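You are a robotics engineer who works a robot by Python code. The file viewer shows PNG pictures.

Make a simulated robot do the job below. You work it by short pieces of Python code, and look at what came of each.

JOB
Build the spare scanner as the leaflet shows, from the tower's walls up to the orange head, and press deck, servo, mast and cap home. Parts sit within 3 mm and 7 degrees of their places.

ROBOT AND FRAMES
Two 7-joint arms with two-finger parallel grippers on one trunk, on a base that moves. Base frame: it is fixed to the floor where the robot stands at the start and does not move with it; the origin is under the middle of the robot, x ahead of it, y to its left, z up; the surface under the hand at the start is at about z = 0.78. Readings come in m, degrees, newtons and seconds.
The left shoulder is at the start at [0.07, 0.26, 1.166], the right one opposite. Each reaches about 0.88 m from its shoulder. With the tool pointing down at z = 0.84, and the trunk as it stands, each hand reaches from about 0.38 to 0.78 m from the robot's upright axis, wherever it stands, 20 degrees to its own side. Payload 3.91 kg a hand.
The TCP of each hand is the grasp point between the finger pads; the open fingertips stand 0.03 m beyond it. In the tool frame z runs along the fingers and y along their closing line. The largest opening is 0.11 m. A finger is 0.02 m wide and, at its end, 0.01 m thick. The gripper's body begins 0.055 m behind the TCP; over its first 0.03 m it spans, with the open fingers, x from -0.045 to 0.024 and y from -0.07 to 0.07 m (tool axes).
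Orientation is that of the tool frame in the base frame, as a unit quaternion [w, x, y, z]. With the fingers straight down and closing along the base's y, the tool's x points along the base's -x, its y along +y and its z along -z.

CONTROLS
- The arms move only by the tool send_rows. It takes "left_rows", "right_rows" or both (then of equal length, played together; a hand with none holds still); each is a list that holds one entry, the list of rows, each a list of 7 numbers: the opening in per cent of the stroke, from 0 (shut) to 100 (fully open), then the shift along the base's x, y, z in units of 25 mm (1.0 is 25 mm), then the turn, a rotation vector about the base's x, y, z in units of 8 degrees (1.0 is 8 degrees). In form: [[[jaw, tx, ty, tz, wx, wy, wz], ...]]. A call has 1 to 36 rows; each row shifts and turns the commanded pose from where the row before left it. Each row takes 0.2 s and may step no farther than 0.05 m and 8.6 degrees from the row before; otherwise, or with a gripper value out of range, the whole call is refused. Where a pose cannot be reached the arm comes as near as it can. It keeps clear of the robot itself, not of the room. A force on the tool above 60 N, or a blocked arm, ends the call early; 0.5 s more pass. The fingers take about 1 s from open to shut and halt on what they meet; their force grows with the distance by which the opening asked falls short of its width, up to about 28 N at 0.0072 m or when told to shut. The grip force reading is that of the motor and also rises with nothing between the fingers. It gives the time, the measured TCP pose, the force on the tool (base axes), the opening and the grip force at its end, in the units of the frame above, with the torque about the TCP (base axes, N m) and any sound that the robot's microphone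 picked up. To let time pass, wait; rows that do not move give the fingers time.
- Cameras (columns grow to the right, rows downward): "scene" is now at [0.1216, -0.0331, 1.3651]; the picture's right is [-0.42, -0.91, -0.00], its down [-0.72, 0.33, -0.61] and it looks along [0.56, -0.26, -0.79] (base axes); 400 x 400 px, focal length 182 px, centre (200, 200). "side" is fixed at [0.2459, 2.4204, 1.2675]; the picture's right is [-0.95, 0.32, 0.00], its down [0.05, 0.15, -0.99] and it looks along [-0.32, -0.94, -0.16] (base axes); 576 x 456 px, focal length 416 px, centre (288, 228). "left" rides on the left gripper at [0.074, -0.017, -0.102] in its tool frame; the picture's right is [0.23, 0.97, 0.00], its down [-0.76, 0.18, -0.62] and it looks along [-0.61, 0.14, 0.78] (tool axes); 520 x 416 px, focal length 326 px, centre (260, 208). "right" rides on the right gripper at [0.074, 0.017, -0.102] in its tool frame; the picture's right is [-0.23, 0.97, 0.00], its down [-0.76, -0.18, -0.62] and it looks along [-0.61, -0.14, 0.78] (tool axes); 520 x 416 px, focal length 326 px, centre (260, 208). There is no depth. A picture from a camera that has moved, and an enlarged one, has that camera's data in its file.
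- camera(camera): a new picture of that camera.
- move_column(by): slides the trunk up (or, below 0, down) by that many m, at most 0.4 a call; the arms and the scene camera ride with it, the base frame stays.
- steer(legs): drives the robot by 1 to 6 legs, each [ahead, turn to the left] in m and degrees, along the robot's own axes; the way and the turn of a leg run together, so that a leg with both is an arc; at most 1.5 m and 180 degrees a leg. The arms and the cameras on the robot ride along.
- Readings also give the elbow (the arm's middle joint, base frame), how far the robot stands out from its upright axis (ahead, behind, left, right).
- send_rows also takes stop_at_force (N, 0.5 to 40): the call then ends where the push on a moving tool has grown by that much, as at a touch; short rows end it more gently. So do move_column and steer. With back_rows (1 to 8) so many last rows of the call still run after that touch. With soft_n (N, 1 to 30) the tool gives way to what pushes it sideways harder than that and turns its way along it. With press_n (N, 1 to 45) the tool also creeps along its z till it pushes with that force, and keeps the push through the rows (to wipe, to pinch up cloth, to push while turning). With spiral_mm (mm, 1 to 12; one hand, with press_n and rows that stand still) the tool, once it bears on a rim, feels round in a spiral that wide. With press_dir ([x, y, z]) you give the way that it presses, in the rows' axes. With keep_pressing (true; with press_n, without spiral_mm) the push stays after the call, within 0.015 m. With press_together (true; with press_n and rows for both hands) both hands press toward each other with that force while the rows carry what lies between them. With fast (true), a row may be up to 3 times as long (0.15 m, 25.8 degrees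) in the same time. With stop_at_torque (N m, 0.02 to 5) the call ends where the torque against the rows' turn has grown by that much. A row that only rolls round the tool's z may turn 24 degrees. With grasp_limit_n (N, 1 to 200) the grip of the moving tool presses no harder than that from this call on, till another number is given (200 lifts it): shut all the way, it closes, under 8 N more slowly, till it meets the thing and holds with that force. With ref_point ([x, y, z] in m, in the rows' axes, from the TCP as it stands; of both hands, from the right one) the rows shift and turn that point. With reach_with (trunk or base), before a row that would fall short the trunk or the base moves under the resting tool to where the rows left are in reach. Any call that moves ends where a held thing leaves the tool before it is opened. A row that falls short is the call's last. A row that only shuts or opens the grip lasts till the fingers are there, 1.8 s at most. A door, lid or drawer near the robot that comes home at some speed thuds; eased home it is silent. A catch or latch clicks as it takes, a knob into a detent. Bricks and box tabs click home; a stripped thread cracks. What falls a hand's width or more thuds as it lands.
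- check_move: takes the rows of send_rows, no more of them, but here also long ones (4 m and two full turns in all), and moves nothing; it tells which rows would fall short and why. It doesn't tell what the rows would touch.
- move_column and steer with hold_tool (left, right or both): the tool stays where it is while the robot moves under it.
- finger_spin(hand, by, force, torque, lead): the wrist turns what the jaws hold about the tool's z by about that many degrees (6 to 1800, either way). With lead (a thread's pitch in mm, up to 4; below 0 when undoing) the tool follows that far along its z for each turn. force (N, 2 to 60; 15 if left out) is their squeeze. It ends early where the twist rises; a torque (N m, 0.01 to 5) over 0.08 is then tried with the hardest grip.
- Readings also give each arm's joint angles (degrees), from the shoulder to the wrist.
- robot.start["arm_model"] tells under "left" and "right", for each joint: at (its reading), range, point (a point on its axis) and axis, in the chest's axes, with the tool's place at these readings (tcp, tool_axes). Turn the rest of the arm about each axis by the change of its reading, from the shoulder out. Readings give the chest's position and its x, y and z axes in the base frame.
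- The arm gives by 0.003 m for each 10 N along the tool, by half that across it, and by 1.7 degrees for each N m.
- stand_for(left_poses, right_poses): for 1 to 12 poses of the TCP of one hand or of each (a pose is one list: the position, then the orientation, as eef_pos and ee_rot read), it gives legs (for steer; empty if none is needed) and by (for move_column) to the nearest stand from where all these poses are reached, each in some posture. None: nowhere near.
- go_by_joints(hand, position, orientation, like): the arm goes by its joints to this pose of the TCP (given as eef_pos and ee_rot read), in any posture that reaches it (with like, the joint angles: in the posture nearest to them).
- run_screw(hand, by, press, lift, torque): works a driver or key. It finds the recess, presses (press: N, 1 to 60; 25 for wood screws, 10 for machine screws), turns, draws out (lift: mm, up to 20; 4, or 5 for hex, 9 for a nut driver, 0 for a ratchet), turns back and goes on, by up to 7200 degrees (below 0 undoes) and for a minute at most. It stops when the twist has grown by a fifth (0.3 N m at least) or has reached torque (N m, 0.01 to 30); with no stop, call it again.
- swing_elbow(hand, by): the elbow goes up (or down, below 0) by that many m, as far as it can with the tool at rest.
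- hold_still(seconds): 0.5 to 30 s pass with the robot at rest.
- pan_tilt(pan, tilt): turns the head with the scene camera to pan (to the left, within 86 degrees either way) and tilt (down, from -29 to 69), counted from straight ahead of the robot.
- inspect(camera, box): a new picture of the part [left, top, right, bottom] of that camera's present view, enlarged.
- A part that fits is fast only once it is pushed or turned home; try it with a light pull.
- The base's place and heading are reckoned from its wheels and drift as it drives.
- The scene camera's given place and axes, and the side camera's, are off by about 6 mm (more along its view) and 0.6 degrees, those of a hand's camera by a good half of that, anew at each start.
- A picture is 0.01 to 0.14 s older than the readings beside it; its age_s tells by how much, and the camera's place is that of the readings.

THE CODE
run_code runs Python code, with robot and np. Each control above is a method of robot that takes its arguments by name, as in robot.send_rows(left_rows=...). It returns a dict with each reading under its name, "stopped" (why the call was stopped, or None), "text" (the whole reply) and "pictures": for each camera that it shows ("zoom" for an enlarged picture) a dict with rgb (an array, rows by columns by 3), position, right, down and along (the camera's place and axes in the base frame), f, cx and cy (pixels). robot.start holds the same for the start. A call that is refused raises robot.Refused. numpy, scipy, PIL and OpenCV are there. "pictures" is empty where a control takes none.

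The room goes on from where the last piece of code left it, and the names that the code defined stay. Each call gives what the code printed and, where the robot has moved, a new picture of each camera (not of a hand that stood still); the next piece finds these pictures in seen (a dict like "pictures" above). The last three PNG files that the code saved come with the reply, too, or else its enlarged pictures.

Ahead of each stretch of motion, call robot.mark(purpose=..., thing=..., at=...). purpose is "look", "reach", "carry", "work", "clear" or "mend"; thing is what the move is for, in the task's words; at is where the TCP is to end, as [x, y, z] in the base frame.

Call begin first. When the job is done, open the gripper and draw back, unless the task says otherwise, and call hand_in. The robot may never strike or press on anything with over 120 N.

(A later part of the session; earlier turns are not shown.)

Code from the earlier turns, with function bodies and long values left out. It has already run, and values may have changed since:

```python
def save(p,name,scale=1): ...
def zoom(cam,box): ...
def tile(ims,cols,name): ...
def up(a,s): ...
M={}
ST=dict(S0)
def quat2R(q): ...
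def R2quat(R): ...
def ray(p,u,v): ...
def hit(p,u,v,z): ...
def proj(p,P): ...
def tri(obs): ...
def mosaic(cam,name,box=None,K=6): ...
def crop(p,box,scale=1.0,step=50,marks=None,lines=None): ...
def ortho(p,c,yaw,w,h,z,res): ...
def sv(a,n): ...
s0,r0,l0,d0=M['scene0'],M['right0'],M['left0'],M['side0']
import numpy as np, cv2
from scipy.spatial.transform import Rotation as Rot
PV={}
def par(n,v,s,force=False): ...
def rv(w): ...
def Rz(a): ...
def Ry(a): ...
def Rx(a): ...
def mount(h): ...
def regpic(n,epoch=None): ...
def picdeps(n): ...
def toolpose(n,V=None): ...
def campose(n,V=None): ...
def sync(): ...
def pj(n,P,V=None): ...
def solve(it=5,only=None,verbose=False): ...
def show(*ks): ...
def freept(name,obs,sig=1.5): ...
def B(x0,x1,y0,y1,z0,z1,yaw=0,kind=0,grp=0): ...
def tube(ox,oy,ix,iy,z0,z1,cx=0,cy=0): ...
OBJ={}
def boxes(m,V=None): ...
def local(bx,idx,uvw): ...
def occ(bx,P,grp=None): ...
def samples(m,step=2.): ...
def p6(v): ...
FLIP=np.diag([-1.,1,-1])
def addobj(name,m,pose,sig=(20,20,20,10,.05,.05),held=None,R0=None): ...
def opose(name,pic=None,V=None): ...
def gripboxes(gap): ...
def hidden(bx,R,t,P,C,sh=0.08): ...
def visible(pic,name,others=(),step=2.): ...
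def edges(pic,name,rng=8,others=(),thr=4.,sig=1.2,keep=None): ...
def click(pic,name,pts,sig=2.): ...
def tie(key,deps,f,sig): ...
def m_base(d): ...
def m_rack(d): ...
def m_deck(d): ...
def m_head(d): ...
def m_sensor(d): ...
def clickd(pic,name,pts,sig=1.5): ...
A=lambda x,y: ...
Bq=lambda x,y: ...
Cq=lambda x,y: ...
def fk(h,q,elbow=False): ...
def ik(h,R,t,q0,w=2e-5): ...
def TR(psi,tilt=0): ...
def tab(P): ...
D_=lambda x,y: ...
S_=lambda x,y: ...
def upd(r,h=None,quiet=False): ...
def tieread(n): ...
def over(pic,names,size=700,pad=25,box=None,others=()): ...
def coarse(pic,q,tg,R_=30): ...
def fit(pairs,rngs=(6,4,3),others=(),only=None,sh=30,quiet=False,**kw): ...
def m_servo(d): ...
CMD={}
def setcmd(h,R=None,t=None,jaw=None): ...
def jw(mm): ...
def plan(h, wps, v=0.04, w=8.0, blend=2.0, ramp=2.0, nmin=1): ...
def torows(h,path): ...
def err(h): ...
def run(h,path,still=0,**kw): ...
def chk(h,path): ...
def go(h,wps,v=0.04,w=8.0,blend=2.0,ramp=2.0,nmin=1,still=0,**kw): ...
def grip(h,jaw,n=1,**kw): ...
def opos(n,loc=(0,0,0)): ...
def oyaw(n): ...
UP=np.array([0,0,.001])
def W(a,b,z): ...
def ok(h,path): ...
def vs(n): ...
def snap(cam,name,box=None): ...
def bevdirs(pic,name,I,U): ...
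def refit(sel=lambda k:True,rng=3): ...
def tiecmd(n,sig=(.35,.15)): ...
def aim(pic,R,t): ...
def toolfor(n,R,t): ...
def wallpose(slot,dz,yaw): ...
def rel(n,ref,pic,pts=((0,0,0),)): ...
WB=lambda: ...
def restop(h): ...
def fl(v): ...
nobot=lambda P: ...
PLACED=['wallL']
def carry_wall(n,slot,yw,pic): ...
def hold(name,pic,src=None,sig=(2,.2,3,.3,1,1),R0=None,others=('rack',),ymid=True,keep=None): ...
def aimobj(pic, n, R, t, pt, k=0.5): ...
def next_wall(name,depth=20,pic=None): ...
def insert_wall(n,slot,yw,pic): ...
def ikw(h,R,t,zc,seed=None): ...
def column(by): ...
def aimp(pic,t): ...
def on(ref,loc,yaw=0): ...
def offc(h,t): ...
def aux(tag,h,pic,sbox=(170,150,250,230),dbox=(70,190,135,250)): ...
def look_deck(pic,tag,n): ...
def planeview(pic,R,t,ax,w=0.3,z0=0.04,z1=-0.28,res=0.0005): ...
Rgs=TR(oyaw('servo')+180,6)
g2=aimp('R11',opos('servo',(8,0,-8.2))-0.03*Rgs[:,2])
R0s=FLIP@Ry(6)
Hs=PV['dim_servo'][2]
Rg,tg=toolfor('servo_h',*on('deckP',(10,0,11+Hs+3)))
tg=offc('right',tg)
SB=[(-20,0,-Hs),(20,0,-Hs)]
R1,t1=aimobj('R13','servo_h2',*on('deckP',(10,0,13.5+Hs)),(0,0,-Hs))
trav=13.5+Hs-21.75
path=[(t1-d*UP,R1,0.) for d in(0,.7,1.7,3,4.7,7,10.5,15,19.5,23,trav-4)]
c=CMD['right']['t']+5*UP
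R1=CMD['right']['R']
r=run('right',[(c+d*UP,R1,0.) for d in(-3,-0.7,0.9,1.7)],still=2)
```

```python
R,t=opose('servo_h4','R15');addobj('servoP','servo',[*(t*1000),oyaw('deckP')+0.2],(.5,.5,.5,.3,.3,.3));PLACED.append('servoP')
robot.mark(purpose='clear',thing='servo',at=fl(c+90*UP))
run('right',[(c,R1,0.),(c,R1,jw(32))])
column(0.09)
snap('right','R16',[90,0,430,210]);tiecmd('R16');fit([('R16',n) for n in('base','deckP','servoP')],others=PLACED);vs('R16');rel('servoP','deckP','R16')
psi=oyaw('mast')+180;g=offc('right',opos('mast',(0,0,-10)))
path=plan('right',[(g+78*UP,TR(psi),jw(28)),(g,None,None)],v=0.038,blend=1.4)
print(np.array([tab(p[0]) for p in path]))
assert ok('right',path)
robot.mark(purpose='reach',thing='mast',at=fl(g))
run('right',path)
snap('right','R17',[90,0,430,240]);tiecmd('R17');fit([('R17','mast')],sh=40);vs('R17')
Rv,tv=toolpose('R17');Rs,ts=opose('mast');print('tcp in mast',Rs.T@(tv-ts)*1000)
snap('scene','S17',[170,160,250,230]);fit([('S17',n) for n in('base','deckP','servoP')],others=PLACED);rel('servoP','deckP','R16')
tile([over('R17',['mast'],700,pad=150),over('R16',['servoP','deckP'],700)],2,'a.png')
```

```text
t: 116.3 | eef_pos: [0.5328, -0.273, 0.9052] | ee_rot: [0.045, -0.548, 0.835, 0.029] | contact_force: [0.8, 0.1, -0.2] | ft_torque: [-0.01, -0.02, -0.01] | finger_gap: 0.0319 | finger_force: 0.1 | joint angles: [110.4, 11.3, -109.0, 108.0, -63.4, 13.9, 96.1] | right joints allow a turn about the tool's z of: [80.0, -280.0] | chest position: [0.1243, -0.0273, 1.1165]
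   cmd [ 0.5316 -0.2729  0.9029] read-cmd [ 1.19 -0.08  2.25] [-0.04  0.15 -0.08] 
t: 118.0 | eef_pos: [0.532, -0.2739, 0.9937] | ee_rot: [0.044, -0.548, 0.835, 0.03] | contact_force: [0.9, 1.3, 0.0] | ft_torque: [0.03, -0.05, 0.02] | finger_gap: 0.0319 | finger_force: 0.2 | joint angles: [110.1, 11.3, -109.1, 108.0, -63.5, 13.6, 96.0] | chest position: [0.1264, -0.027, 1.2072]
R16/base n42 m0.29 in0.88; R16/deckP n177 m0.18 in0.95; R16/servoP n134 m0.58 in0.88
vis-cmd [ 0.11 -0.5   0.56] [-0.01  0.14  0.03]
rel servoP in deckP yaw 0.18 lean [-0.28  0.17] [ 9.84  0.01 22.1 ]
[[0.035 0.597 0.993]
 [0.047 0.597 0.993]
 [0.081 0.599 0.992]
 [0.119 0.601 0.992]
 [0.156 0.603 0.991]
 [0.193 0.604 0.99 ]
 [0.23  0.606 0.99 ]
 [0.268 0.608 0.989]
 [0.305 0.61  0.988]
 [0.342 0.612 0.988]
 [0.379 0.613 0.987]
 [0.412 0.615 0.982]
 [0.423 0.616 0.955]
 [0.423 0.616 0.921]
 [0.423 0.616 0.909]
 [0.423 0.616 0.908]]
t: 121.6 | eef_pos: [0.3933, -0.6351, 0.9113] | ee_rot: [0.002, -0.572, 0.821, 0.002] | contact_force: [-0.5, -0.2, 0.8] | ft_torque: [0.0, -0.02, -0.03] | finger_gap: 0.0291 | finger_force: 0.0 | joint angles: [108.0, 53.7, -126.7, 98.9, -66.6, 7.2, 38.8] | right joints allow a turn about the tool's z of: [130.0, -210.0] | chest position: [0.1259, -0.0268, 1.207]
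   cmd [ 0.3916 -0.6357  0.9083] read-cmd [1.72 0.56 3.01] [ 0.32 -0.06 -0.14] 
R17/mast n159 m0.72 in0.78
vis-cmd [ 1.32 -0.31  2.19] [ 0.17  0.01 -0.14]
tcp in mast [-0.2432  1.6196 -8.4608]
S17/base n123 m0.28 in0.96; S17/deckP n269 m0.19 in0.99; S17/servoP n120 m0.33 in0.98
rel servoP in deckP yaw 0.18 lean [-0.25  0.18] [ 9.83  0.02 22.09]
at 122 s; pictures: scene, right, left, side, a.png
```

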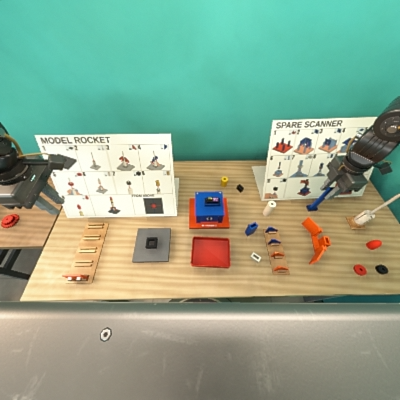

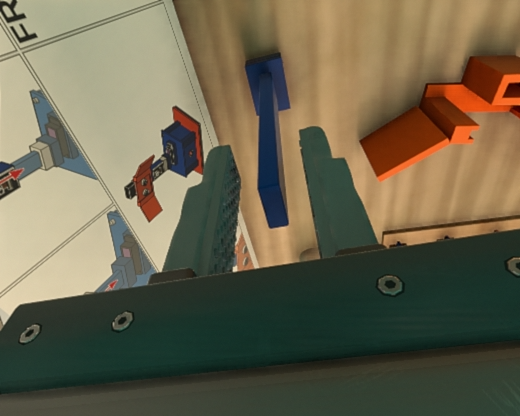

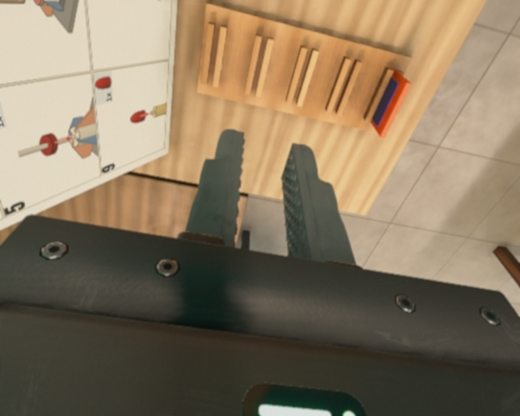

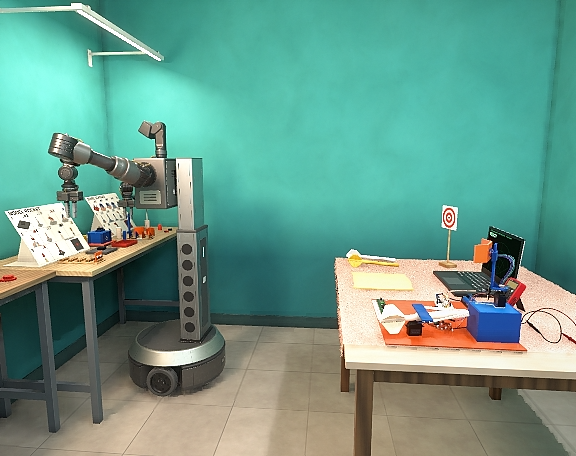

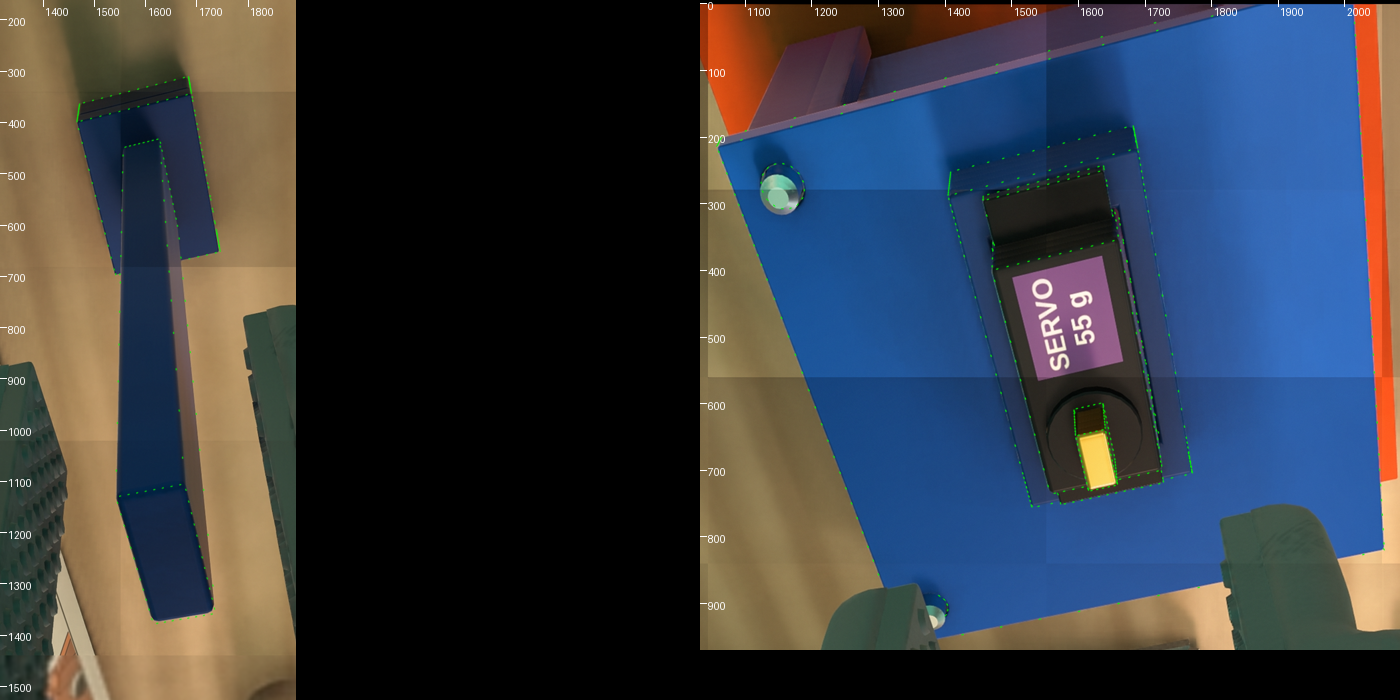

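```python
g2=CMD['right']['t']+0.7*(aimp('R17',opos('mast',(0,0,-9.5)))-CMD['right']['t']);Rm=TR(oyaw('mast')+180)
run('right',[(g2,Rm,jw(22)),(g2,Rm,0.)],still=1)
snap('right','R18',[200,0,520,240]);tiecmd('R18');fit([('R18','head'),('R17','head')],quiet=True)
hold('mast','R18',sig=(1,.2,3,.3,.5,.5));vs('R18')
assert 0.006<ST['right_finger_gap']<0.009
Hm=PV['dim_mast'][2]+PV['dim_mast'][5]
def shaft(dz): return Rz(oyaw('servoP')),opos('servoP',(-10,0,10))+(dz+Hm)*UP
Rg,tg=toolfor('mast_h',*shaft(3.5));tg=offc('right',tg);c=CMD['right']['t']
path=plan('right',[(c+45*UP,None,None),(W(0.33,0.612,c[2]+0.125),None,None),(tg+22*UP,Rg,None),(tg,None,None)],v=0.034,blend=1.3)
print(np.array([tab(p[0]) for p in path]))
assert ok('right',path)
robot.mark(purpose='carry',thing="mast, onto the servo's shaft",at=fl(tg-11*UP))
run('right',path,still=1)
snap('right','R19',[90,0,430,240]);tiecmd('R19')
addobj('mast_h2','mast',PV['o_mast_h'],(.3,.1,.2,.2,.3,.5),held='right')
aux('19','right','R19',sbox=(170,140,250,230),dbox=(70,185,135,250))
fit([(p,n) for p in('R19','S19','D19') for n in('base','deckP','servoP','mast_h2')],others=PLACED,sh=18)
MB=[(0,0,-Hm)]
vs('R19');show('o_mast_h2');rel('mast_h2','servoP','R19',MB)
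tile([over('R19',['mast_h2','servoP','deckP'],700,others=PLACED),over('S19',['mast_h2','servoP'],700,others=PLACED),crop(M['D19'],[560,1310,640,1400],5)],3,'a.png')
```

```text
t: 122.5 | eef_pos: [0.3914, -0.6354, 0.9101] | ee_rot: [0.002, -0.572, 0.821, 0.002] | contact_force: [-0.4, -0.1, 0.9] | mean force: [-0.2, 0.09, 0.33] | ft_torque: [0.01, -0.03, 0.03] | finger_gap: 0.0072 | finger_force: 27.8 | joint angles: [107.9, 54.0, -126.7, 99.4, -66.5, 6.9, 38.9] | right joints allow a turn about the tool's z of: [130.0, -210.0] | chest position: [0.1246, -0.0257, 1.2069]
   cmd [ 0.3905 -0.6354  0.9076] read-cmd [0.94 0.03 2.53] [ 0.32 -0.06 -0.07] 
R18/mast_h n120 m0.69 in0.88
o_mast_h [   0.35    0.08    9.55 -180.13   -0.03    0.19] +- [0.27 0.12 0.29 0.13 0.06 0.09]
vis-cmd [ 0.49 -0.49  1.88] [ 0.24 -0.07 -0.11]
[[0.423 0.614 0.908]
 [0.423 0.614 0.919]
 [0.42  0.614 0.948]
 [0.4   0.614 0.972]
 [0.375 0.613 0.993]
 [0.351 0.613 1.015]
 [0.324 0.612 1.031]
 [0.292 0.61  1.034]
 [0.26  0.608 1.036]
 [0.227 0.607 1.037]
 [0.195 0.605 1.038]
 [0.163 0.604 1.04 ]
 [0.13  0.602 1.041]
 [0.098 0.6   1.043]
 [0.065 0.599 1.044]
 [0.033 0.597 1.045]
 [0.013 0.596 1.034]
 [0.012 0.596 1.025]
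 [0.012 0.596 1.024]]
t: 126.7 | eef_pos: [0.5407, -0.2526, 1.025] | ee_rot: [0.001, -0.55, 0.835, 0.003] | contact_force: [-0.3, -0.1, -0.1] | ft_torque: [0.0, 0.02, -0.01] | finger_gap: 0.0072 | finger_force: 28.4 | joint angles: [114.9, 4.3, -108.3, 102.9, -68.4, 20.7, 97.1] | right joints allow a turn about the tool's z of: [70.0, -280.0] | chest position: [0.1263, -0.0255, 1.2067]
   cmd [ 0.5398 -0.2528  1.0241] read-cmd [0.88 0.16 0.86] [0.16 0.14 0.09] 
R19/base n25 m0.36 in1.00; R19/deckP n167 m0.23 in0.95; R19/servoP n61 m0.29 in0.82; R19/mast_h2 n120 m0.44 in0.96; S19/base n126 m0.21 in0.97; S19/deckP n261 m0.18 in0.98; S19/servoP n70 m0.41 in0.96; S19/mast_h2 n119 m0.28 in0.98; D19/base n222 m0.19 in0.99; D19/deckP n237 m0.18 in1.00; D19/servoP n117 m0.32 in1.00; D19/mast_h2 n123 m0.21 in0.97
vis-cmd [ 0.11 -1.1   1.99] [-0.    0.08  0.03]
o_mast_h2 [   0.37    0.09    9.54 -180.2    -0.05    0.25] +- [0.16 0.08 0.15 0.11 0.04 0.07]
rel mast_h2 in servoP yaw -0.06 lean [-0.15 -0.07] [-8.94 -0.1  13.91]
at 127 s; pictures: scene, right, side, a.png
```

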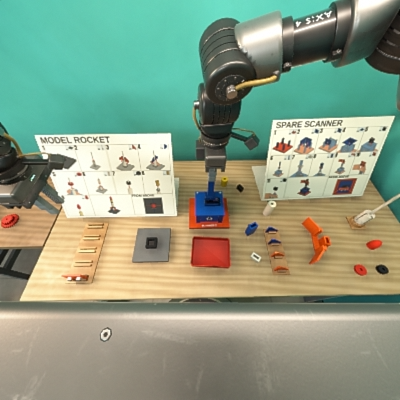

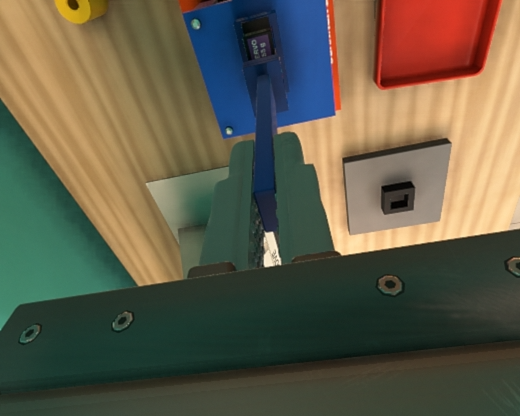

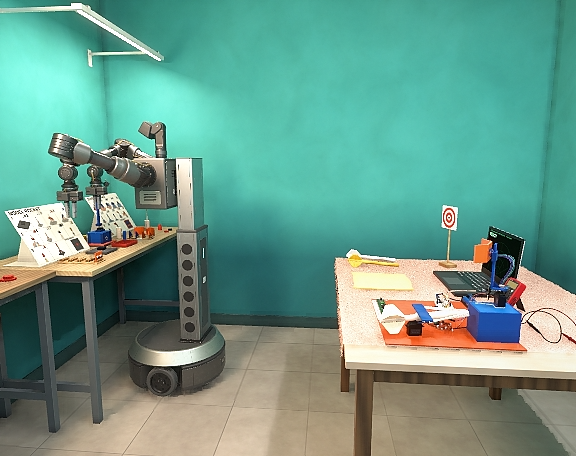

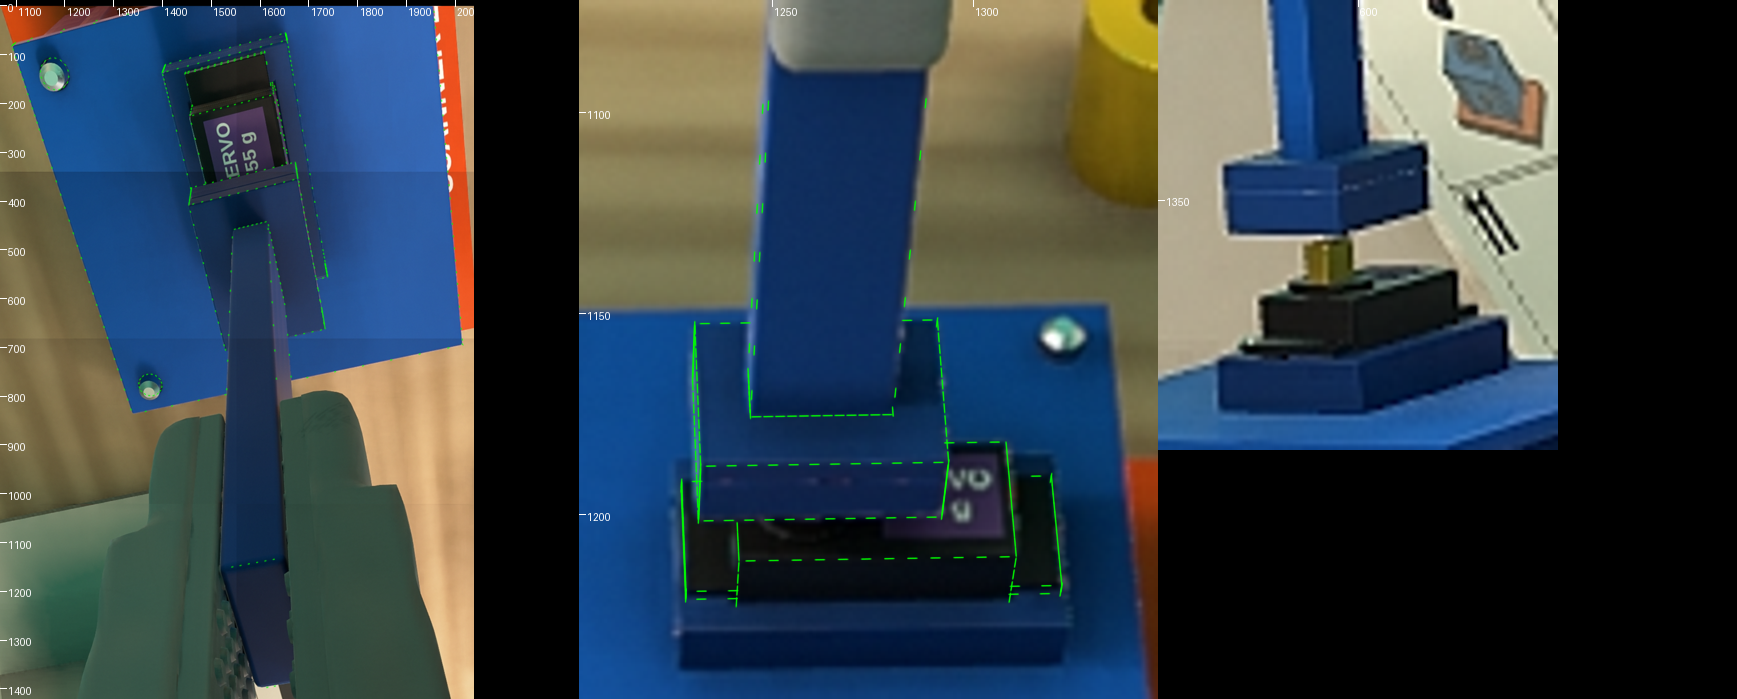

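```python
R1,t1=aimobj('R19','mast_h2',*shaft(3),(0,0,-Hm))
print((t1-CMD['right']['t'])*1000)
path=[(t1-d*UP,R1,0.) for d in(0,.7,1.7,3,4.5,6,7)]
r=run('right',path,still=2,stop_at_force=5)
if r['stopped']: restop('right')
elif ST['right_contact_force'][2]<3:
    robot.mark(purpose='work',thing='mast: press it home',at=fl(t1-11*UP))
    r=run('right',[(t1-d*UP,R1,0.) for d in(8.5,10,11.5,13,14,14.7)],still=2,stop_at_force=22)
    if r['stopped']: restop('right')
snap('right','R20',[170,0,430,240])
addobj('mast_h3','mast',PV['o_mast_h2'],(.5,.1,.5,.2,.5,1),held='right')
aux('20','right','R20',sbox=(170,140,250,230),dbox=(70,185,135,250))
fit([(p,n) for p in('R20','S20','D20') for n in('base','deckP','servoP','mast_h3')],others=PLACED,sh=24,quiet=True)
vs('R20');show('o_mast_h3');rel('mast_h3','servoP','R20',MB+[(0,0,0)])
tile([over('R20',['mast_h3','servoP'],600,others=PLACED),crop(M['D20'],[560,1310,640,1400],5)],2,'a.png')
```

```text
[ 0.3927  0.8061 -0.9064]
t: 128.6 | eef_pos: [0.5417, -0.2523, 1.0185] | ee_rot: [0.001, -0.55, 0.835, 0.001] | contact_force: [0.2, -0.7, 0.2] | mean force: [-0.42, -0.44, -0.12] | ft_torque: [-0.05, 0.0, 0.02] | finger_gap: 0.0072 | finger_force: 28.3 | joint angles: [114.0, 3.9, -108.7, 102.7, -68.2, 19.7, 97.2] | right joints allow a turn about the tool's z of: [70.0, -280.0] | chest position: [0.1264, -0.0257, 1.2067]
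   cmd [ 0.5402 -0.252   1.0162] read-cmd [ 1.48 -0.34  2.27] [-0.09  0.06  0.01] 
t: 130.4 | eef_pos: [0.5396, -0.2538, 1.0144] | ee_rot: [0.0, -0.549, 0.835, -0.001] | contact_force: [-0.5, -2.0, 10.5] | mean force: [-0.41, -1.39, 9.5] | ft_torque: [-0.08, 0.02, -0.03] | finger_gap: 0.0072 | finger_force: 28.0 | joint angles: [113.6, 3.9, -108.8, 102.7, -68.1, 19.2, 97.2] | right joints allow a turn about the tool's z of: [70.0, -280.0] | chest position: [0.1246, -0.0266, 1.2074] | heard: snap
   cmd [ 0.5402 -0.252   1.0085] read-cmd [-0.62 -1.84  5.87] [-0.34  0.03 -0.08] 
vis-cmd [-0.22 -0.75  6.44] [-0.22  0.02 -0.06]
o_mast_h3 [   0.44    0.09    9.47 -180.22   -0.06    0.26] +- [0.2  0.08 0.2  0.11 0.04 0.08]
rel mast_h3 in servoP yaw -0.11 lean [-0.38 -0.24] [-9.88 -0.04  2.74] [-10.79  -0.63 142.01]
at 130 s; pictures: scene, right, side, a.png
```

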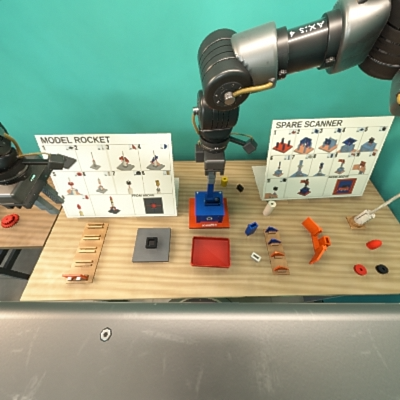

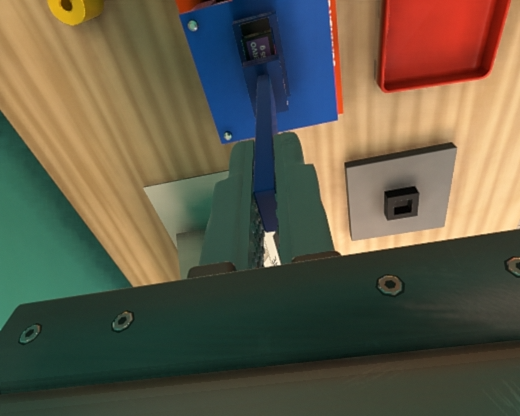

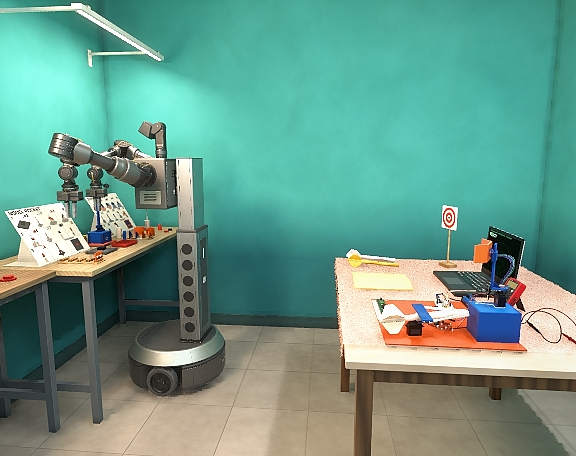

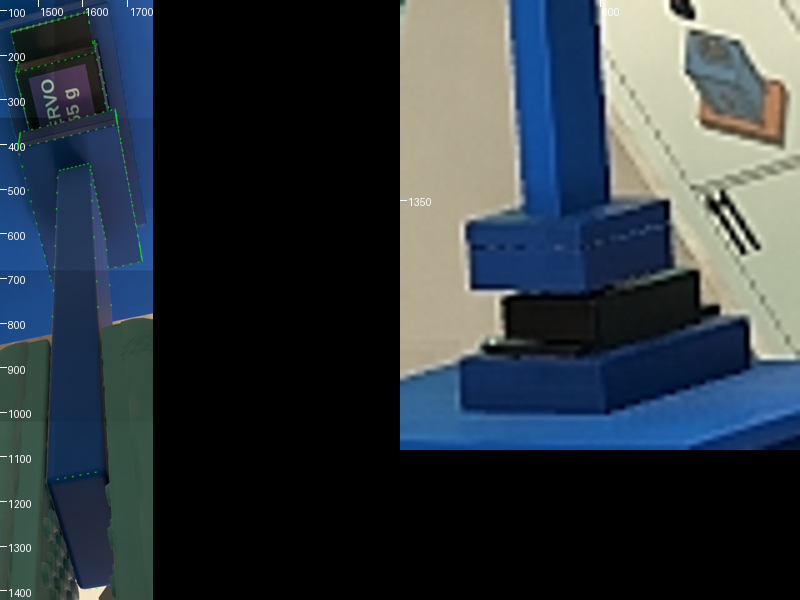

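```python
rel('mast_h3','base','R20',MB+[(0,0,0)]);rel('servoP','base','R20');rel('deckP','base','R20')
c0=CMD['right']['t'].copy()
r=run('right',[(c0-d*UP,R1,0.) for d in(1.5,3,4)],still=2,stop_at_force=25)
if r['stopped']: restop('right')
snap('right','R21',[170,0,430,240])
addobj('mast_h4','mast',PV['o_mast_h3'],(.5,.1,.5,.2,.5,1),held='right')
aux('21','right','R21',sbox=(170,140,250,230),dbox=(70,185,135,250))
fit([(p,n) for p in('R21','S21','D21') for n in('base','deckP','mast_h4')],others=PLACED,sh=24,quiet=True)
vs('R21');show('o_mast_h4');rel('mast_h4','base','R21',MB+[(0,0,0)])
tile([crop(M[p],[510,1310,690,1430],4) for p in('D20','D21')],2,'a.png')
```

```text
rel mast_h3 in base yaw 0.13 lean [-0.21 -0.11] [ 0.13 -0.15 90.16] [ -0.37  -0.41 229.43]
rel servoP in base yaw 0.23 lean [0.17 0.14] [10.   -0.08 87.39]
rel deckP in base yaw 0.02 lean [ 0.14 -0.07] [ 0.06 -0.09 65.46]
t: 131.6 | eef_pos: [0.5394, -0.2536, 1.0143] | ee_rot: [0.001, -0.549, 0.836, -0.002] | contact_force: [1.0, -4.0, 18.8] | mean force: [0.91, -4.72, 19.69] | ft_torque: [-0.1, 0.06, 0.03] | finger_gap: 0.0072 | finger_force: 27.5 | joint angles: [113.5, 3.8, -108.8, 102.7, -68.2, 19.1, 97.3] | right joints allow a turn about the tool's z of: [70.0, -280.0] | chest position: [0.1241, -0.0267, 1.2074] | heard: pop
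   cmd [ 0.5402 -0.252   1.0045] read-cmd [-0.82 -1.64  9.77] [-0.37 -0.12 -0.15] 
vis-cmd [-0.46 -0.68 10.38] [-0.28 -0.11 -0.09]
o_mast_h4 [   0.48    0.08    9.43 -180.22   -0.02    0.26] +- [0.2  0.08 0.2  0.11 0.04 0.08]
rel mast_h4 in base yaw 0.10 lean [-0.21 -0.2 ] [ 0.11 -0.17 90.06] [ -0.39  -0.65 229.33]
at 132 s; pictures: scene, side, a.png
```

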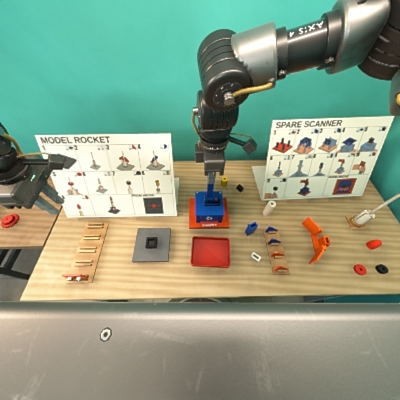

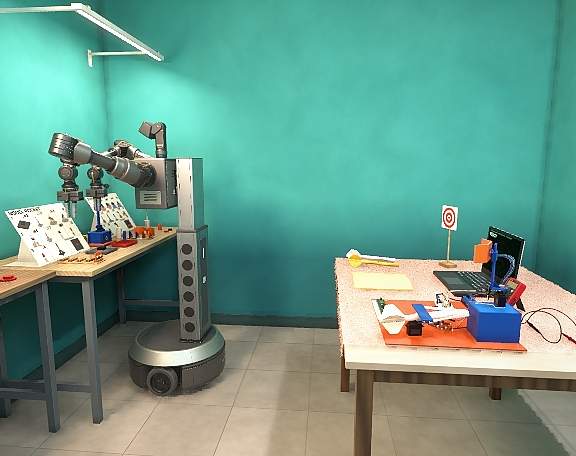

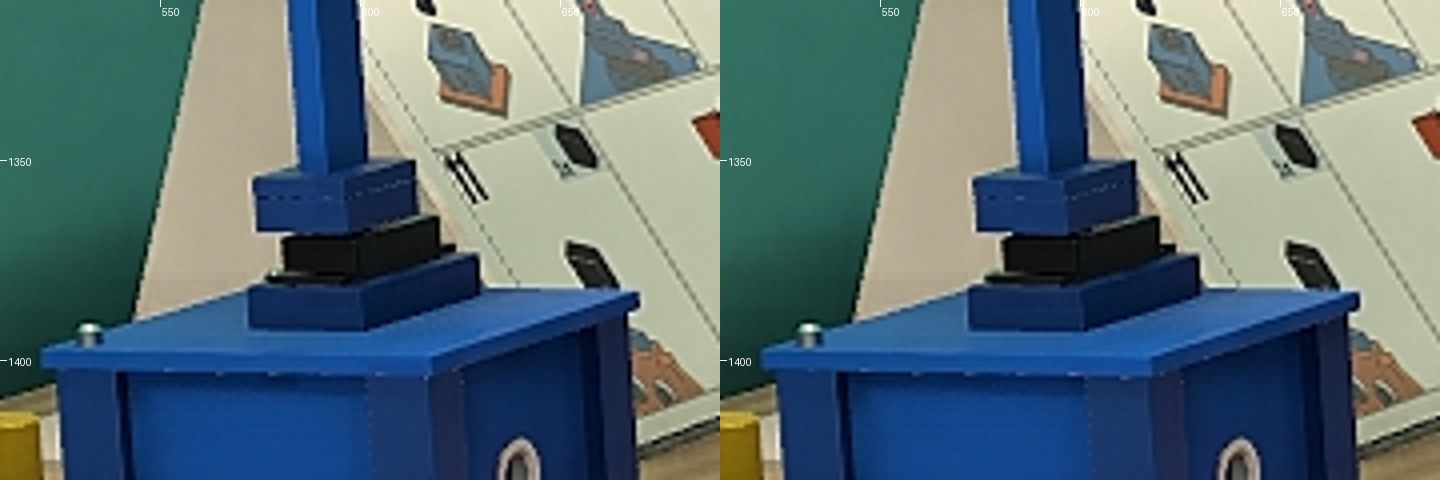

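```python
c=c0+4.3*UP
r=run('right',[(c+d*UP,R1,0.) for d in(-6,-3.5,-1.2,0)],still=2)
robot.mark(purpose='work',thing='mast: light pull',at=fl(c+1.5*UP))
r=run('right',[(c+d*UP,R1,0.) for d in(0.9,1.7)],still=2)
snap('right','R22',[170,0,430,240])
addobj('mast_h5','mast',PV['o_mast_h3'],(.5,.1,.5,.2,.5,1),held='right')
addobj('deckT','deck',PV['o_deckP'],(1,1,2,.5,1,1));addobj('servoT','servo',PV['o_servoP'],(1,1,2,.5,1,1))
aux('22','right','R22',sbox=(170,140,250,230),dbox=(70,185,135,250))
fit([(p,n) for p in('R22','S22','D22') for n in('base','deckT','servoT','mast_h5')],others=PLACED[:4],sh=24,quiet=True)
vs('R22');rel('mast_h5','base','R22',MB+[(0,0,0)]);rel('servoT','base','R22');rel('deckT','base','R22')
tile([crop(M[p],[510,1310,690,1430],4) for p in('D21','D22')],2,'a.png')
```

```text
t: 132.9 | eef_pos: [0.5398, -0.254, 1.0143] | ee_rot: [0.001, -0.549, 0.836, 0.0] | contact_force: [-1.0, -0.6, -0.6] | mean force: [-0.36, -0.64, 0.19] | ft_torque: [-0.05, 0.02, -0.04] | finger_gap: 0.0072 | finger_force: 28.2 | joint angles: [113.5, 4.0, -108.6, 102.8, -68.2, 19.2, 97.2] | right joints allow a turn about the tool's z of: [70.0, -280.0] | chest position: [0.125, -0.0266, 1.2071] | heard: snap
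   cmd [ 0.5402 -0.252   1.0128] read-cmd [-0.42 -2.04  1.47] [-0.18  0.   -0.14] 
t: 133.8 | eef_pos: [0.5399, -0.2541, 1.0143] | ee_rot: [0.001, -0.549, 0.836, 0.001] | contact_force: [-1.2, -0.3, -6.4] | mean force: [-1.14, 0.29, -5.31] | ft_torque: [0.01, 0.02, -0.02] | finger_gap: 0.0072 | finger_force: 27.5 | joint angles: [113.5, 4.0, -108.6, 102.8, -68.3, 19.3, 97.2] | right joints allow a turn about the tool's z of: [70.0, -280.0] | chest position: [0.1253, -0.0267, 1.2071]
   cmd [ 0.5402 -0.252   1.0145] read-cmd [-0.32 -2.14 -0.23] [-0.09  0.06 -0.14] 
vis-cmd [-0.13 -1.2   0.41] [-0.04  0.08 -0.06]
rel mast_h5 in base yaw 0.12 lean [-0.08  0.05] [ 0.14 -0.24 90.09] [ -0.04  -0.12 229.36]
rel servoT in base yaw 0.31 lean [0.95 0.23] [10.09 -0.18 87.12]
rel deckT in base yaw 0.01 lean [ 0.14 -0.13] [ 0.03 -0.18 65.35]
at 134 s; pictures: scene, side, a.png
```

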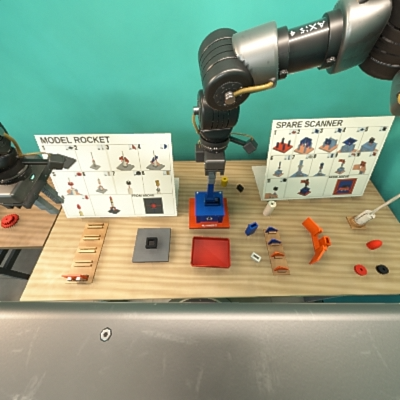

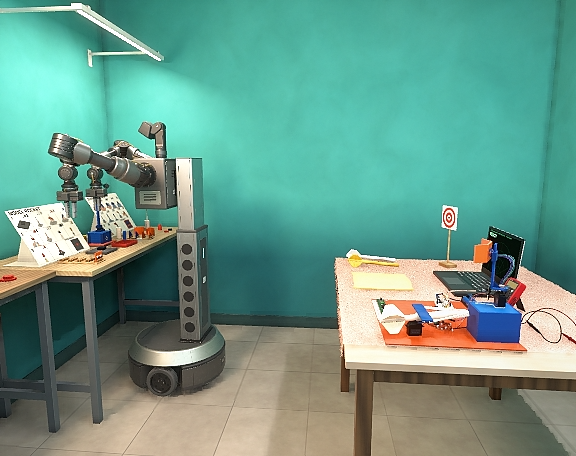

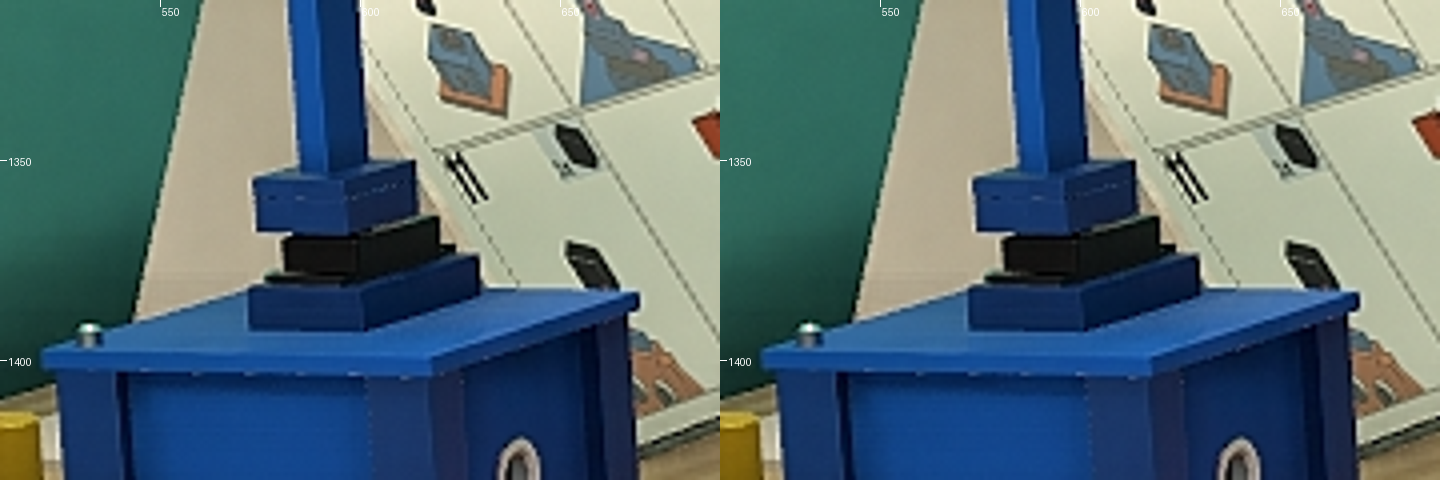

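```python
R,t=opose('mast_h5','R22');addobj('mastP','mast',[*(t*1000),oyaw('base')+0.1],(1,1,.5,.3,.4,.4))
PLACED=PLACED[:4]+['deckT','servoT','mastP']
robot.mark(purpose='clear',thing='mast',at=fl(c+110*UP))
run('right',[(c,R1,0.),(c,R1,jw(24))])
column(0.11)
snap('right','R23',[170,0,430,210]);tiecmd('R23');aux('23','right','R23',sbox=(170,160,300,290),dbox=(70,185,150,250))
fit([(p,n) for p in('R23','S23','D23') for n in('base','deckT','servoT','mastP')]+[('S23','spacer'),('S23','sleeve')],others=PLACED,sh=24,quiet=True);vs('R23')
rel('mastP','base','R23',MB+[(0,0,0)]);rel('servoT','base','R22');rel('deckT','base','R22')
TILT=-27
Rsp=TR(oyaw('spacer')+270,TILT);Hsp=PV['dim_spacer'][4]
hd=Rz(oyaw('spacer')+270)[:,0]
tipc=opos('spacer',(0,0,-Hsp+1.6+10*np.sin(np.radians(27))))-0.0035*hd
g=tipc-0.03*Rsp[:,2]
print(ikw('right',Rsp,g,1.317))
c=CMD['right']['t']
pre=offc('right',g)+28*UP
path=plan('right',[(W(0.10,0.48,1.06),Rot.from_matrix(Rsp@R1.T).as_rotvec(degrees=True)*.55,jw(40)),(pre+50*UP,Rsp,jw(46)),(pre,None,None)],v=0.036,blend=2)
print(np.array([tab(p[0]) for p in path]))
print(ok('right',path+[(g,Rsp,jw(46))]))
Rf=TR(oyaw('base')+270,TILT)
print(ok('right',path+[(g,Rsp,jw(46)),(g+100*UP,Rsp,0),(W(0.07,0.5,1.05),Rf,0),(opos('mastP',(0,-12,55)),Rf,0),(opos('mastP',(0,-12,-94)),Rf,0)]))
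sv(over('S23',['mastP','spacer','sleeve'],700),'a.png')
```

```text
t: 134.7 | eef_pos: [0.5398, -0.2535, 1.0146] | ee_rot: [0.0, -0.549, 0.836, 0.001] | contact_force: [0.5, 0.2, 0.5] | ft_torque: [-0.02, 0.0, -0.01] | finger_gap: 0.0241 | finger_force: 0.1 | joint angles: [113.5, 4.0, -108.5, 102.8, -68.3, 19.3, 97.2] | right joints allow a turn about the tool's z of: [70.0, -280.0] | chest position: [0.1251, -0.0266, 1.2072]
   cmd [ 0.5402 -0.252   1.0128] read-cmd [-0.42 -1.54  1.77] [-0.15  0.16 -0.14] 
t: 136.7 | eef_pos: [0.5421, -0.2519, 1.1239] | ee_rot: [0.001, -0.55, 0.835, 0.001] | contact_force: [-0.6, 0.2, 0.2] | ft_torque: [-0.03, 0.0, -0.01] | finger_gap: 0.0241 | finger_force: 0.0 | joint angles: [113.6, 3.9, -108.8, 102.8, -68.0, 19.4, 97.3] | chest position: [0.1264, -0.0276, 1.3157]
vis-cmd [ 0.44 -0.41  1.41] [-0.03  0.16 -0.08]
rel mastP in base yaw 0.15 lean [-0.05  0.01] [ 0.15 -0.21 90.04] [  0.03  -0.18 229.31]
rel servoT in base yaw 0.32 lean [0.69 0.25] [10.02 -0.13 87.17]
rel deckT in base yaw 0.02 lean [ 0.09 -0.14] [ 0.01 -0.13 65.33]
(array([  15.4957,   31.4715,  -76.602 ,  121.9957,   -9.735 , -105.7424,  -57.6788]), np.float64(2.358543813692392e-05), np.float64(9.257632996800822))
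[[0.012 0.596 1.123]
 [0.016 0.59  1.12 ]
 [0.029 0.573 1.11 ]
 [0.048 0.549 1.097]
 [0.067 0.524 1.084]
 [0.085 0.499 1.07 ]
 [0.101 0.48  1.05 ]
 [0.113 0.466 1.023]
 [0.123 0.454 0.993]
 [0.133 0.443 0.962]
 [0.143 0.432 0.932]
 [0.153 0.421 0.902]
 [0.157 0.416 0.87 ]
 [0.158 0.415 0.847]
 [0.158 0.415 0.84 ]
 [0.158 0.415 0.839]]
17 right hand would fall short: row 13, 15 (row 13: joint 3, 5 at its end (1 is at the shoulder); short by 0.017 m and 1.0 degrees; another posture of the arm reaches the last pose; with reach_with the robot looks for a place from which the rows are in reach)
False
21 right hand would fall short: row 13, 14, 15, 16, 17, 18, 19 (row 13: joint 3, 5 at its end (1 is at the shoulder); short by 0.017 m and 1.0 degrees; another posture of the arm reaches the last pose; with reach_with the robot looks for a place from which the rows are in reach)
False
at 137 s; pictures: scene, right, left, side, a.png
```

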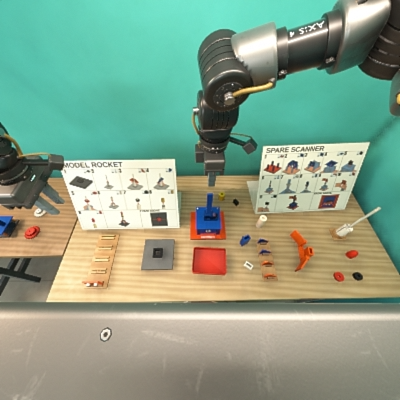

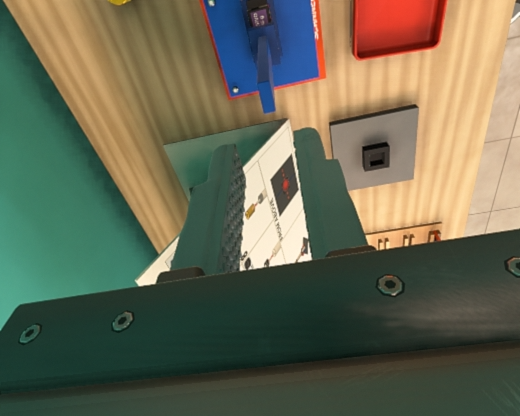

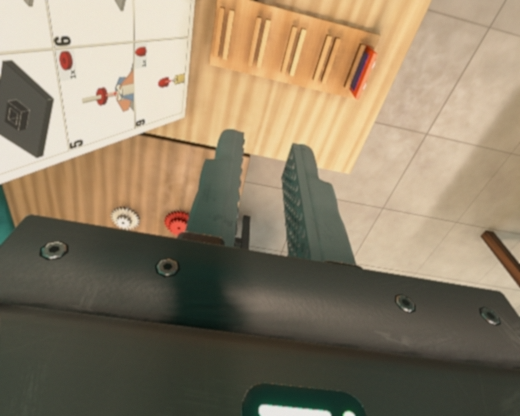

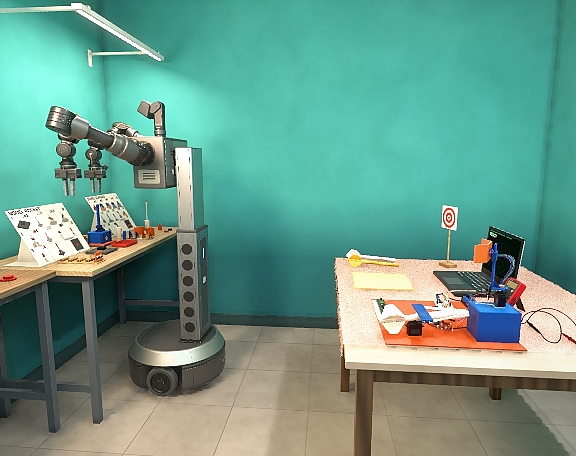

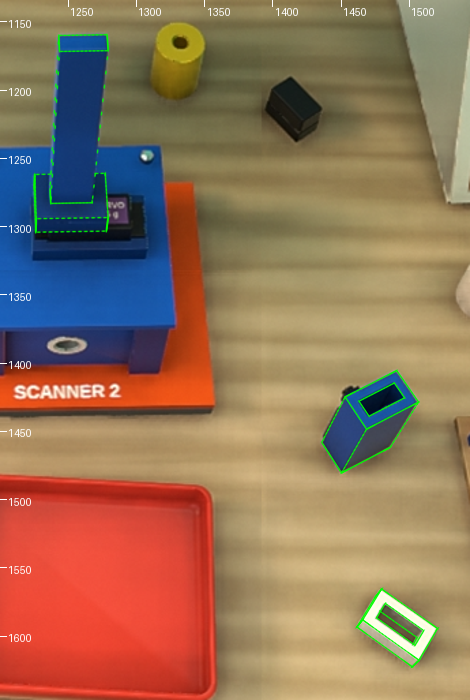

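```python
E_=lambda x,y:(d0,700+x/4,1200+y/4)
FINS=[tri([(s0,*A(*a)),E_(*b)])[0] for a,b in[((1128,1044),(776,757)),((1088,900),(619,755)),((1048,769),(462,751)),((1014,648),(305,746))]]
print([tab(f) for f in FINS])
def hand_pts(gap):
    g=gap/2;bx=[B(-25,25,-64,64,-100,-54),B(-46,-24,-22,22,-95,-58),B(-40,40,-40,40,-150,-100)]
    for s in(-1,1): bx+=[B(-10,10,s*g,s*(g+10),8,30),B(-10,10,s*g,s*(g+16),-55,8)]
    P=[]
    for b in bx:
        G=np.meshgrid(*[np.linspace(b[i]-b[3+i],b[i]+b[3+i],int(b[3+i]/2)+2) for i in range(3)]);P.append(np.stack(G,-1).reshape(-1,3))
    return np.vstack(P)/1000
def boxdist(P,bx,R,t):
    P=(P-t)@R*1000;return min(np.linalg.norm(np.maximum(abs((P-b[:3])@Rz(b[6]))-b[3:6],0),axis=1).min() for b in np.array(bx))
def clear(R,t,gap,objs):
    P=hand_pts(gap)@R.T+t;o={n:round(float(boxdist(P,boxes(OBJ[n]['m']),*opose(n))),1) for n in objs}
    o['fins']=round(float(min(boxdist(P,[B(-8,12,-3,3,-50,0),B(12,30,-3,3,-50,-5),B(30,48,-3,3,-50,-18)],Rz(-113.7),f) for f in FINS)),1)
    return o
def spgrasp(dpsi,th,off):
    R=TR(oyaw('spacer')+dpsi,-th);hd=Rz(oyaw('spacer')+dpsi)[:,0]
    return R,opos('spacer',(0,0,-Hsp+1.6+10*np.sin(np.radians(th))))+off/1000*hd-0.03*R[:,2]
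q0=np.array(ST['right_joint angles'])
for dpsi,th,off,fy in[(180,26,6,0),(0,26,6,0),(90,24,1,0),(270,22,3,0)]:
    R,g=spgrasp(dpsi,th,off);Rs,ts=opose('spacer');Rm,tm=opose('mastP')
    out=[]
    for dz in(Hsp+15,-126+Hsp):
        Q=Rm@Rs.T;out.append((Q@R,opos('mastP',(0,0,dz))+Q@(g-ts)))
    print(dpsi,th,clear(R,g,44 if dpsi%180 else 32,['sleeve']),clear(*out[1],30 if dpsi%180 else 18,['mastP']))
    for RR,tt in[(R,g),(R,g+100*UP)]+out:
        s=min([ikw('right',RR,tt,1.317,np.r_[80,15,-120,120,-55,-20,j]) for j in(-110,0,110)],key=lambda r:r[1]*1000-r[2]/100);print('   ',np.round(s[0]),'%.4f %.0f'%s[1:])
```

```text
[array([0.221, 0.383, 0.83 ]), array([0.221, 0.427, 0.83 ]), array([0.219, 0.47 , 0.831]), array([0.218, 0.514, 0.831])]
180 26 {'sleeve': 8.8, 'fins': 32.2} {'mastP': 1.4, 'fins': 218.3}
    [  75.    3. -130.  100.  -70.   -4.  137.] 0.0000 14
    [  89.    3. -129.  117.  -69.    5.  148.] 0.0000 15
    [ 114.  -23. -128.   84.  -74.   32.   94.] 0.0001 0
    [  89.  -23. -127.   67.  -82.   12.   87.] 0.0001 0
0 26 {'sleeve': 61.8, 'fins': 0.0} {'mastP': 1.4, 'fins': 182.7}
    [  20.   53.  -73.  126.  -30.  -49. -120.] 0.0000 18
    [  56.   53. -102.  143.  -46.  -54.  -81.] 0.0000 1
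    [  96.   25. -101.  112.  -54.    4.  -93.] 0.0000 30
    [  76.   24.  -99.  102.  -53.   -8. -110.] 0.0000 31
90 24 {'sleeve': 10.5, 'fins': 0.0} {'mastP': 1.4, 'fins': 202.4}
    [  68.   35. -116.  108.  -50.   -6. -166.] 0.0000 6
    [  78.   39. -111.  123.  -59.   -2. -154.] 0.0000 18
    [ 105.   -3. -118.   76.  -71.   44.  166.] 0.0000 6
    [  87.   -6. -120.   63.  -71.   33.  158.] 0.0000 13
270 22 {'sleeve': 53.2, 'fins': 23.3} {'mastP': 1.4, 'fins': 195.6}
    [   9.   31.  -68.  123.   -5. -104.  -69.] 0.0000 11
    [  87.  -20. -145.  140.  -79.  -36.  111.] 0.0001 2
    [ 114.   -3. -118.  120.  -64.  -12.   29.] 0.0000 20
    [  91.   -3. -122.  108.  -67.  -30.   20.] 0.0000 17
at 137 s; pictures: none, as the robot has not moved
```

```python
Rv,tv=toolpose('R23');p=M['R23'];C=Rv.T@(p['p']-tv)
col=p['rgb'][1400:1650,1300].astype(int).sum(1);v=1400+np.argmin(np.diff(col))+1;d=Rv.T@ray(p,1300,v);print('body edge',v,C+d*(-0.055-C[2])/d[2])
for th,off in[(22,9),(23,8)]:
    R,g=spgrasp(180,th,off);Rs,ts=opose('spacer');Rm,tm=opose('mastP');Q=Rm@Rs.T
    out=[(Q@R,opos('mastP',(0,0,dz))+Q@(g-ts)) for dz in(Hsp+20,-126+Hsp)]
    P=hand_pts(18);P=P[P[:,2]<-0.05]
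    print(th,off,clear(R,g,32,['sleeve','base','deckT']),boxdist(P@out[1][0].T+out[1][1],boxes('mast'),Rm,tm))
    pre=offc('right',g)+30*UP
    path=plan('right',[(W(0.12,0.46,1.03),Rot.from_matrix(R@R1.T).as_rotvec(degrees=True)*.7,jw(30)),(pre+50*UP,R,jw(32)),(pre,None,None)],v=0.036,blend=2)
    print(ok('right',path+[(g,R,jw(32)),(g+100*UP,R,0),(W(0.08,0.52,1.07),out[0][0],0),(out[0][1],out[0][0],0),(out[1][1],out[1][0],0)]))
    print([np.round(ikw('right',*o,1.317)[0]) for o in out])
```

```text
body edge 1649 [ 0.0222 -0.0074 -0.055 ]
22 9 {'sleeve': 12.1, 'base': 68.1, 'deckT': 63.6, 'fins': 34.8} 7.5048781142220005
True
[array([ 115.,  -20., -125.,   87.,  -71.,   30.,   96.]), array([  92.,  -21., -128.,   73.,  -75.,   14.,   91.])]
23 8 {'sleeve': 11.3, 'base': 67.0, 'deckT': 62.4, 'fins': 33.9} 8.02631461120726
True
[array([ 115.,  -20., -126.,   86.,  -72.,   31.,   96.]), array([  92.,  -22., -129.,   72.,  -76.,   14.,   91.])]
at 137 s; pictures: scene, side
```

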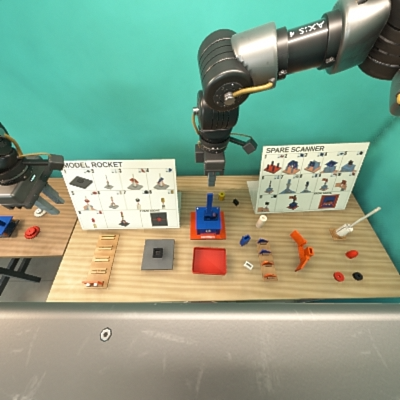

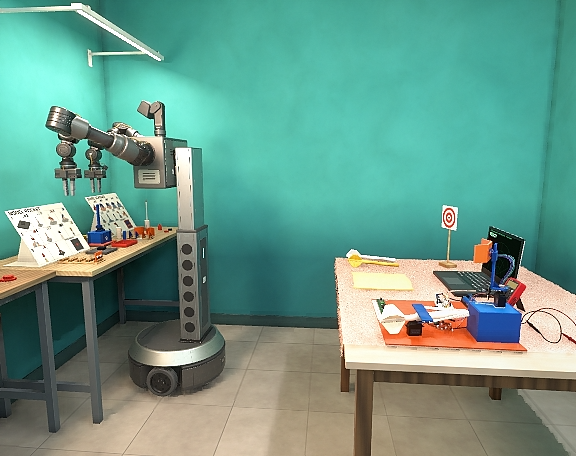

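```python
def pathclear(path,objs,extra=None):
    o={}
    for t,R,j in path:
        P=hand_pts(max(j*1.1,8))
        if extra is not None: P=np.vstack([P,extra])
        P=P@R.T+t
        for n in objs: o[n]=min(o.get(n,999),round(float(boxdist(P,boxes(OBJ[n]['m']),*opose(n))),1))
    return o
Rsp,g=spgrasp(180,22,8.5);pre=offc('right',g)+30*UP
path=plan('right',[(W(0.12,0.46,1.03),Rot.from_matrix(Rsp@R1.T).as_rotvec(degrees=True)*.7,jw(30)),(pre+50*UP,Rsp,jw(32)),(pre,None,None)],v=0.036,blend=2)
pc=pathclear(path,['mastP','sleeve']);print(pc);assert min(pc.values())>15
robot.mark(purpose='reach',thing='white spacer',at=fl(g))
run('right',path)
snap('right','R24',[0,0,430,260]);tiecmd('R24');fit([('R24','spacer')],sh=40);vs('R24');show('o_spacer','dim_spacer')
sv(over('R24',['spacer'],700,pad=100),'a.png')
```

```text
{'mastP': 47.2, 'sleeve': 33.7}
t: 140.2 | eef_pos: [0.338, -0.3118, 0.8444] | ee_rot: [-0.185, -0.236, 0.953, -0.046] | contact_force: [-0.4, 1.3, 0.5] | ft_torque: [0.01, 0.0, 0.03] | finger_gap: 0.0303 | finger_force: 0.0 | joint angles: [79.1, 5.0, -129.5, 109.2, -68.7, -5.9, 141.7] | right joints allow a turn about the tool's z of: [30.0, -310.0] | chest position: [0.1264, -0.026, 1.3167]
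   cmd [ 0.3377 -0.3124  0.8414] read-cmd [0.29 0.56 3.  ] [-0.01 -0.03 -0.2 ] 
R24/spacer n120 m0.27 in0.97
vis-cmd [-0.54  0.31  1.91] [-0.01  0.01 -0.22]
o_spacer [ 320.75 -322.17  793.16 -151.77    0.      0.  ] +- [0.13 0.16 0.37 0.15 0.03 0.03]
dim_spacer [29.91 17.95 20.42  8.49 13.45] +- [0.1  0.08 0.1  0.07 0.32]
at 140 s; pictures: scene, right, side, a.png
```

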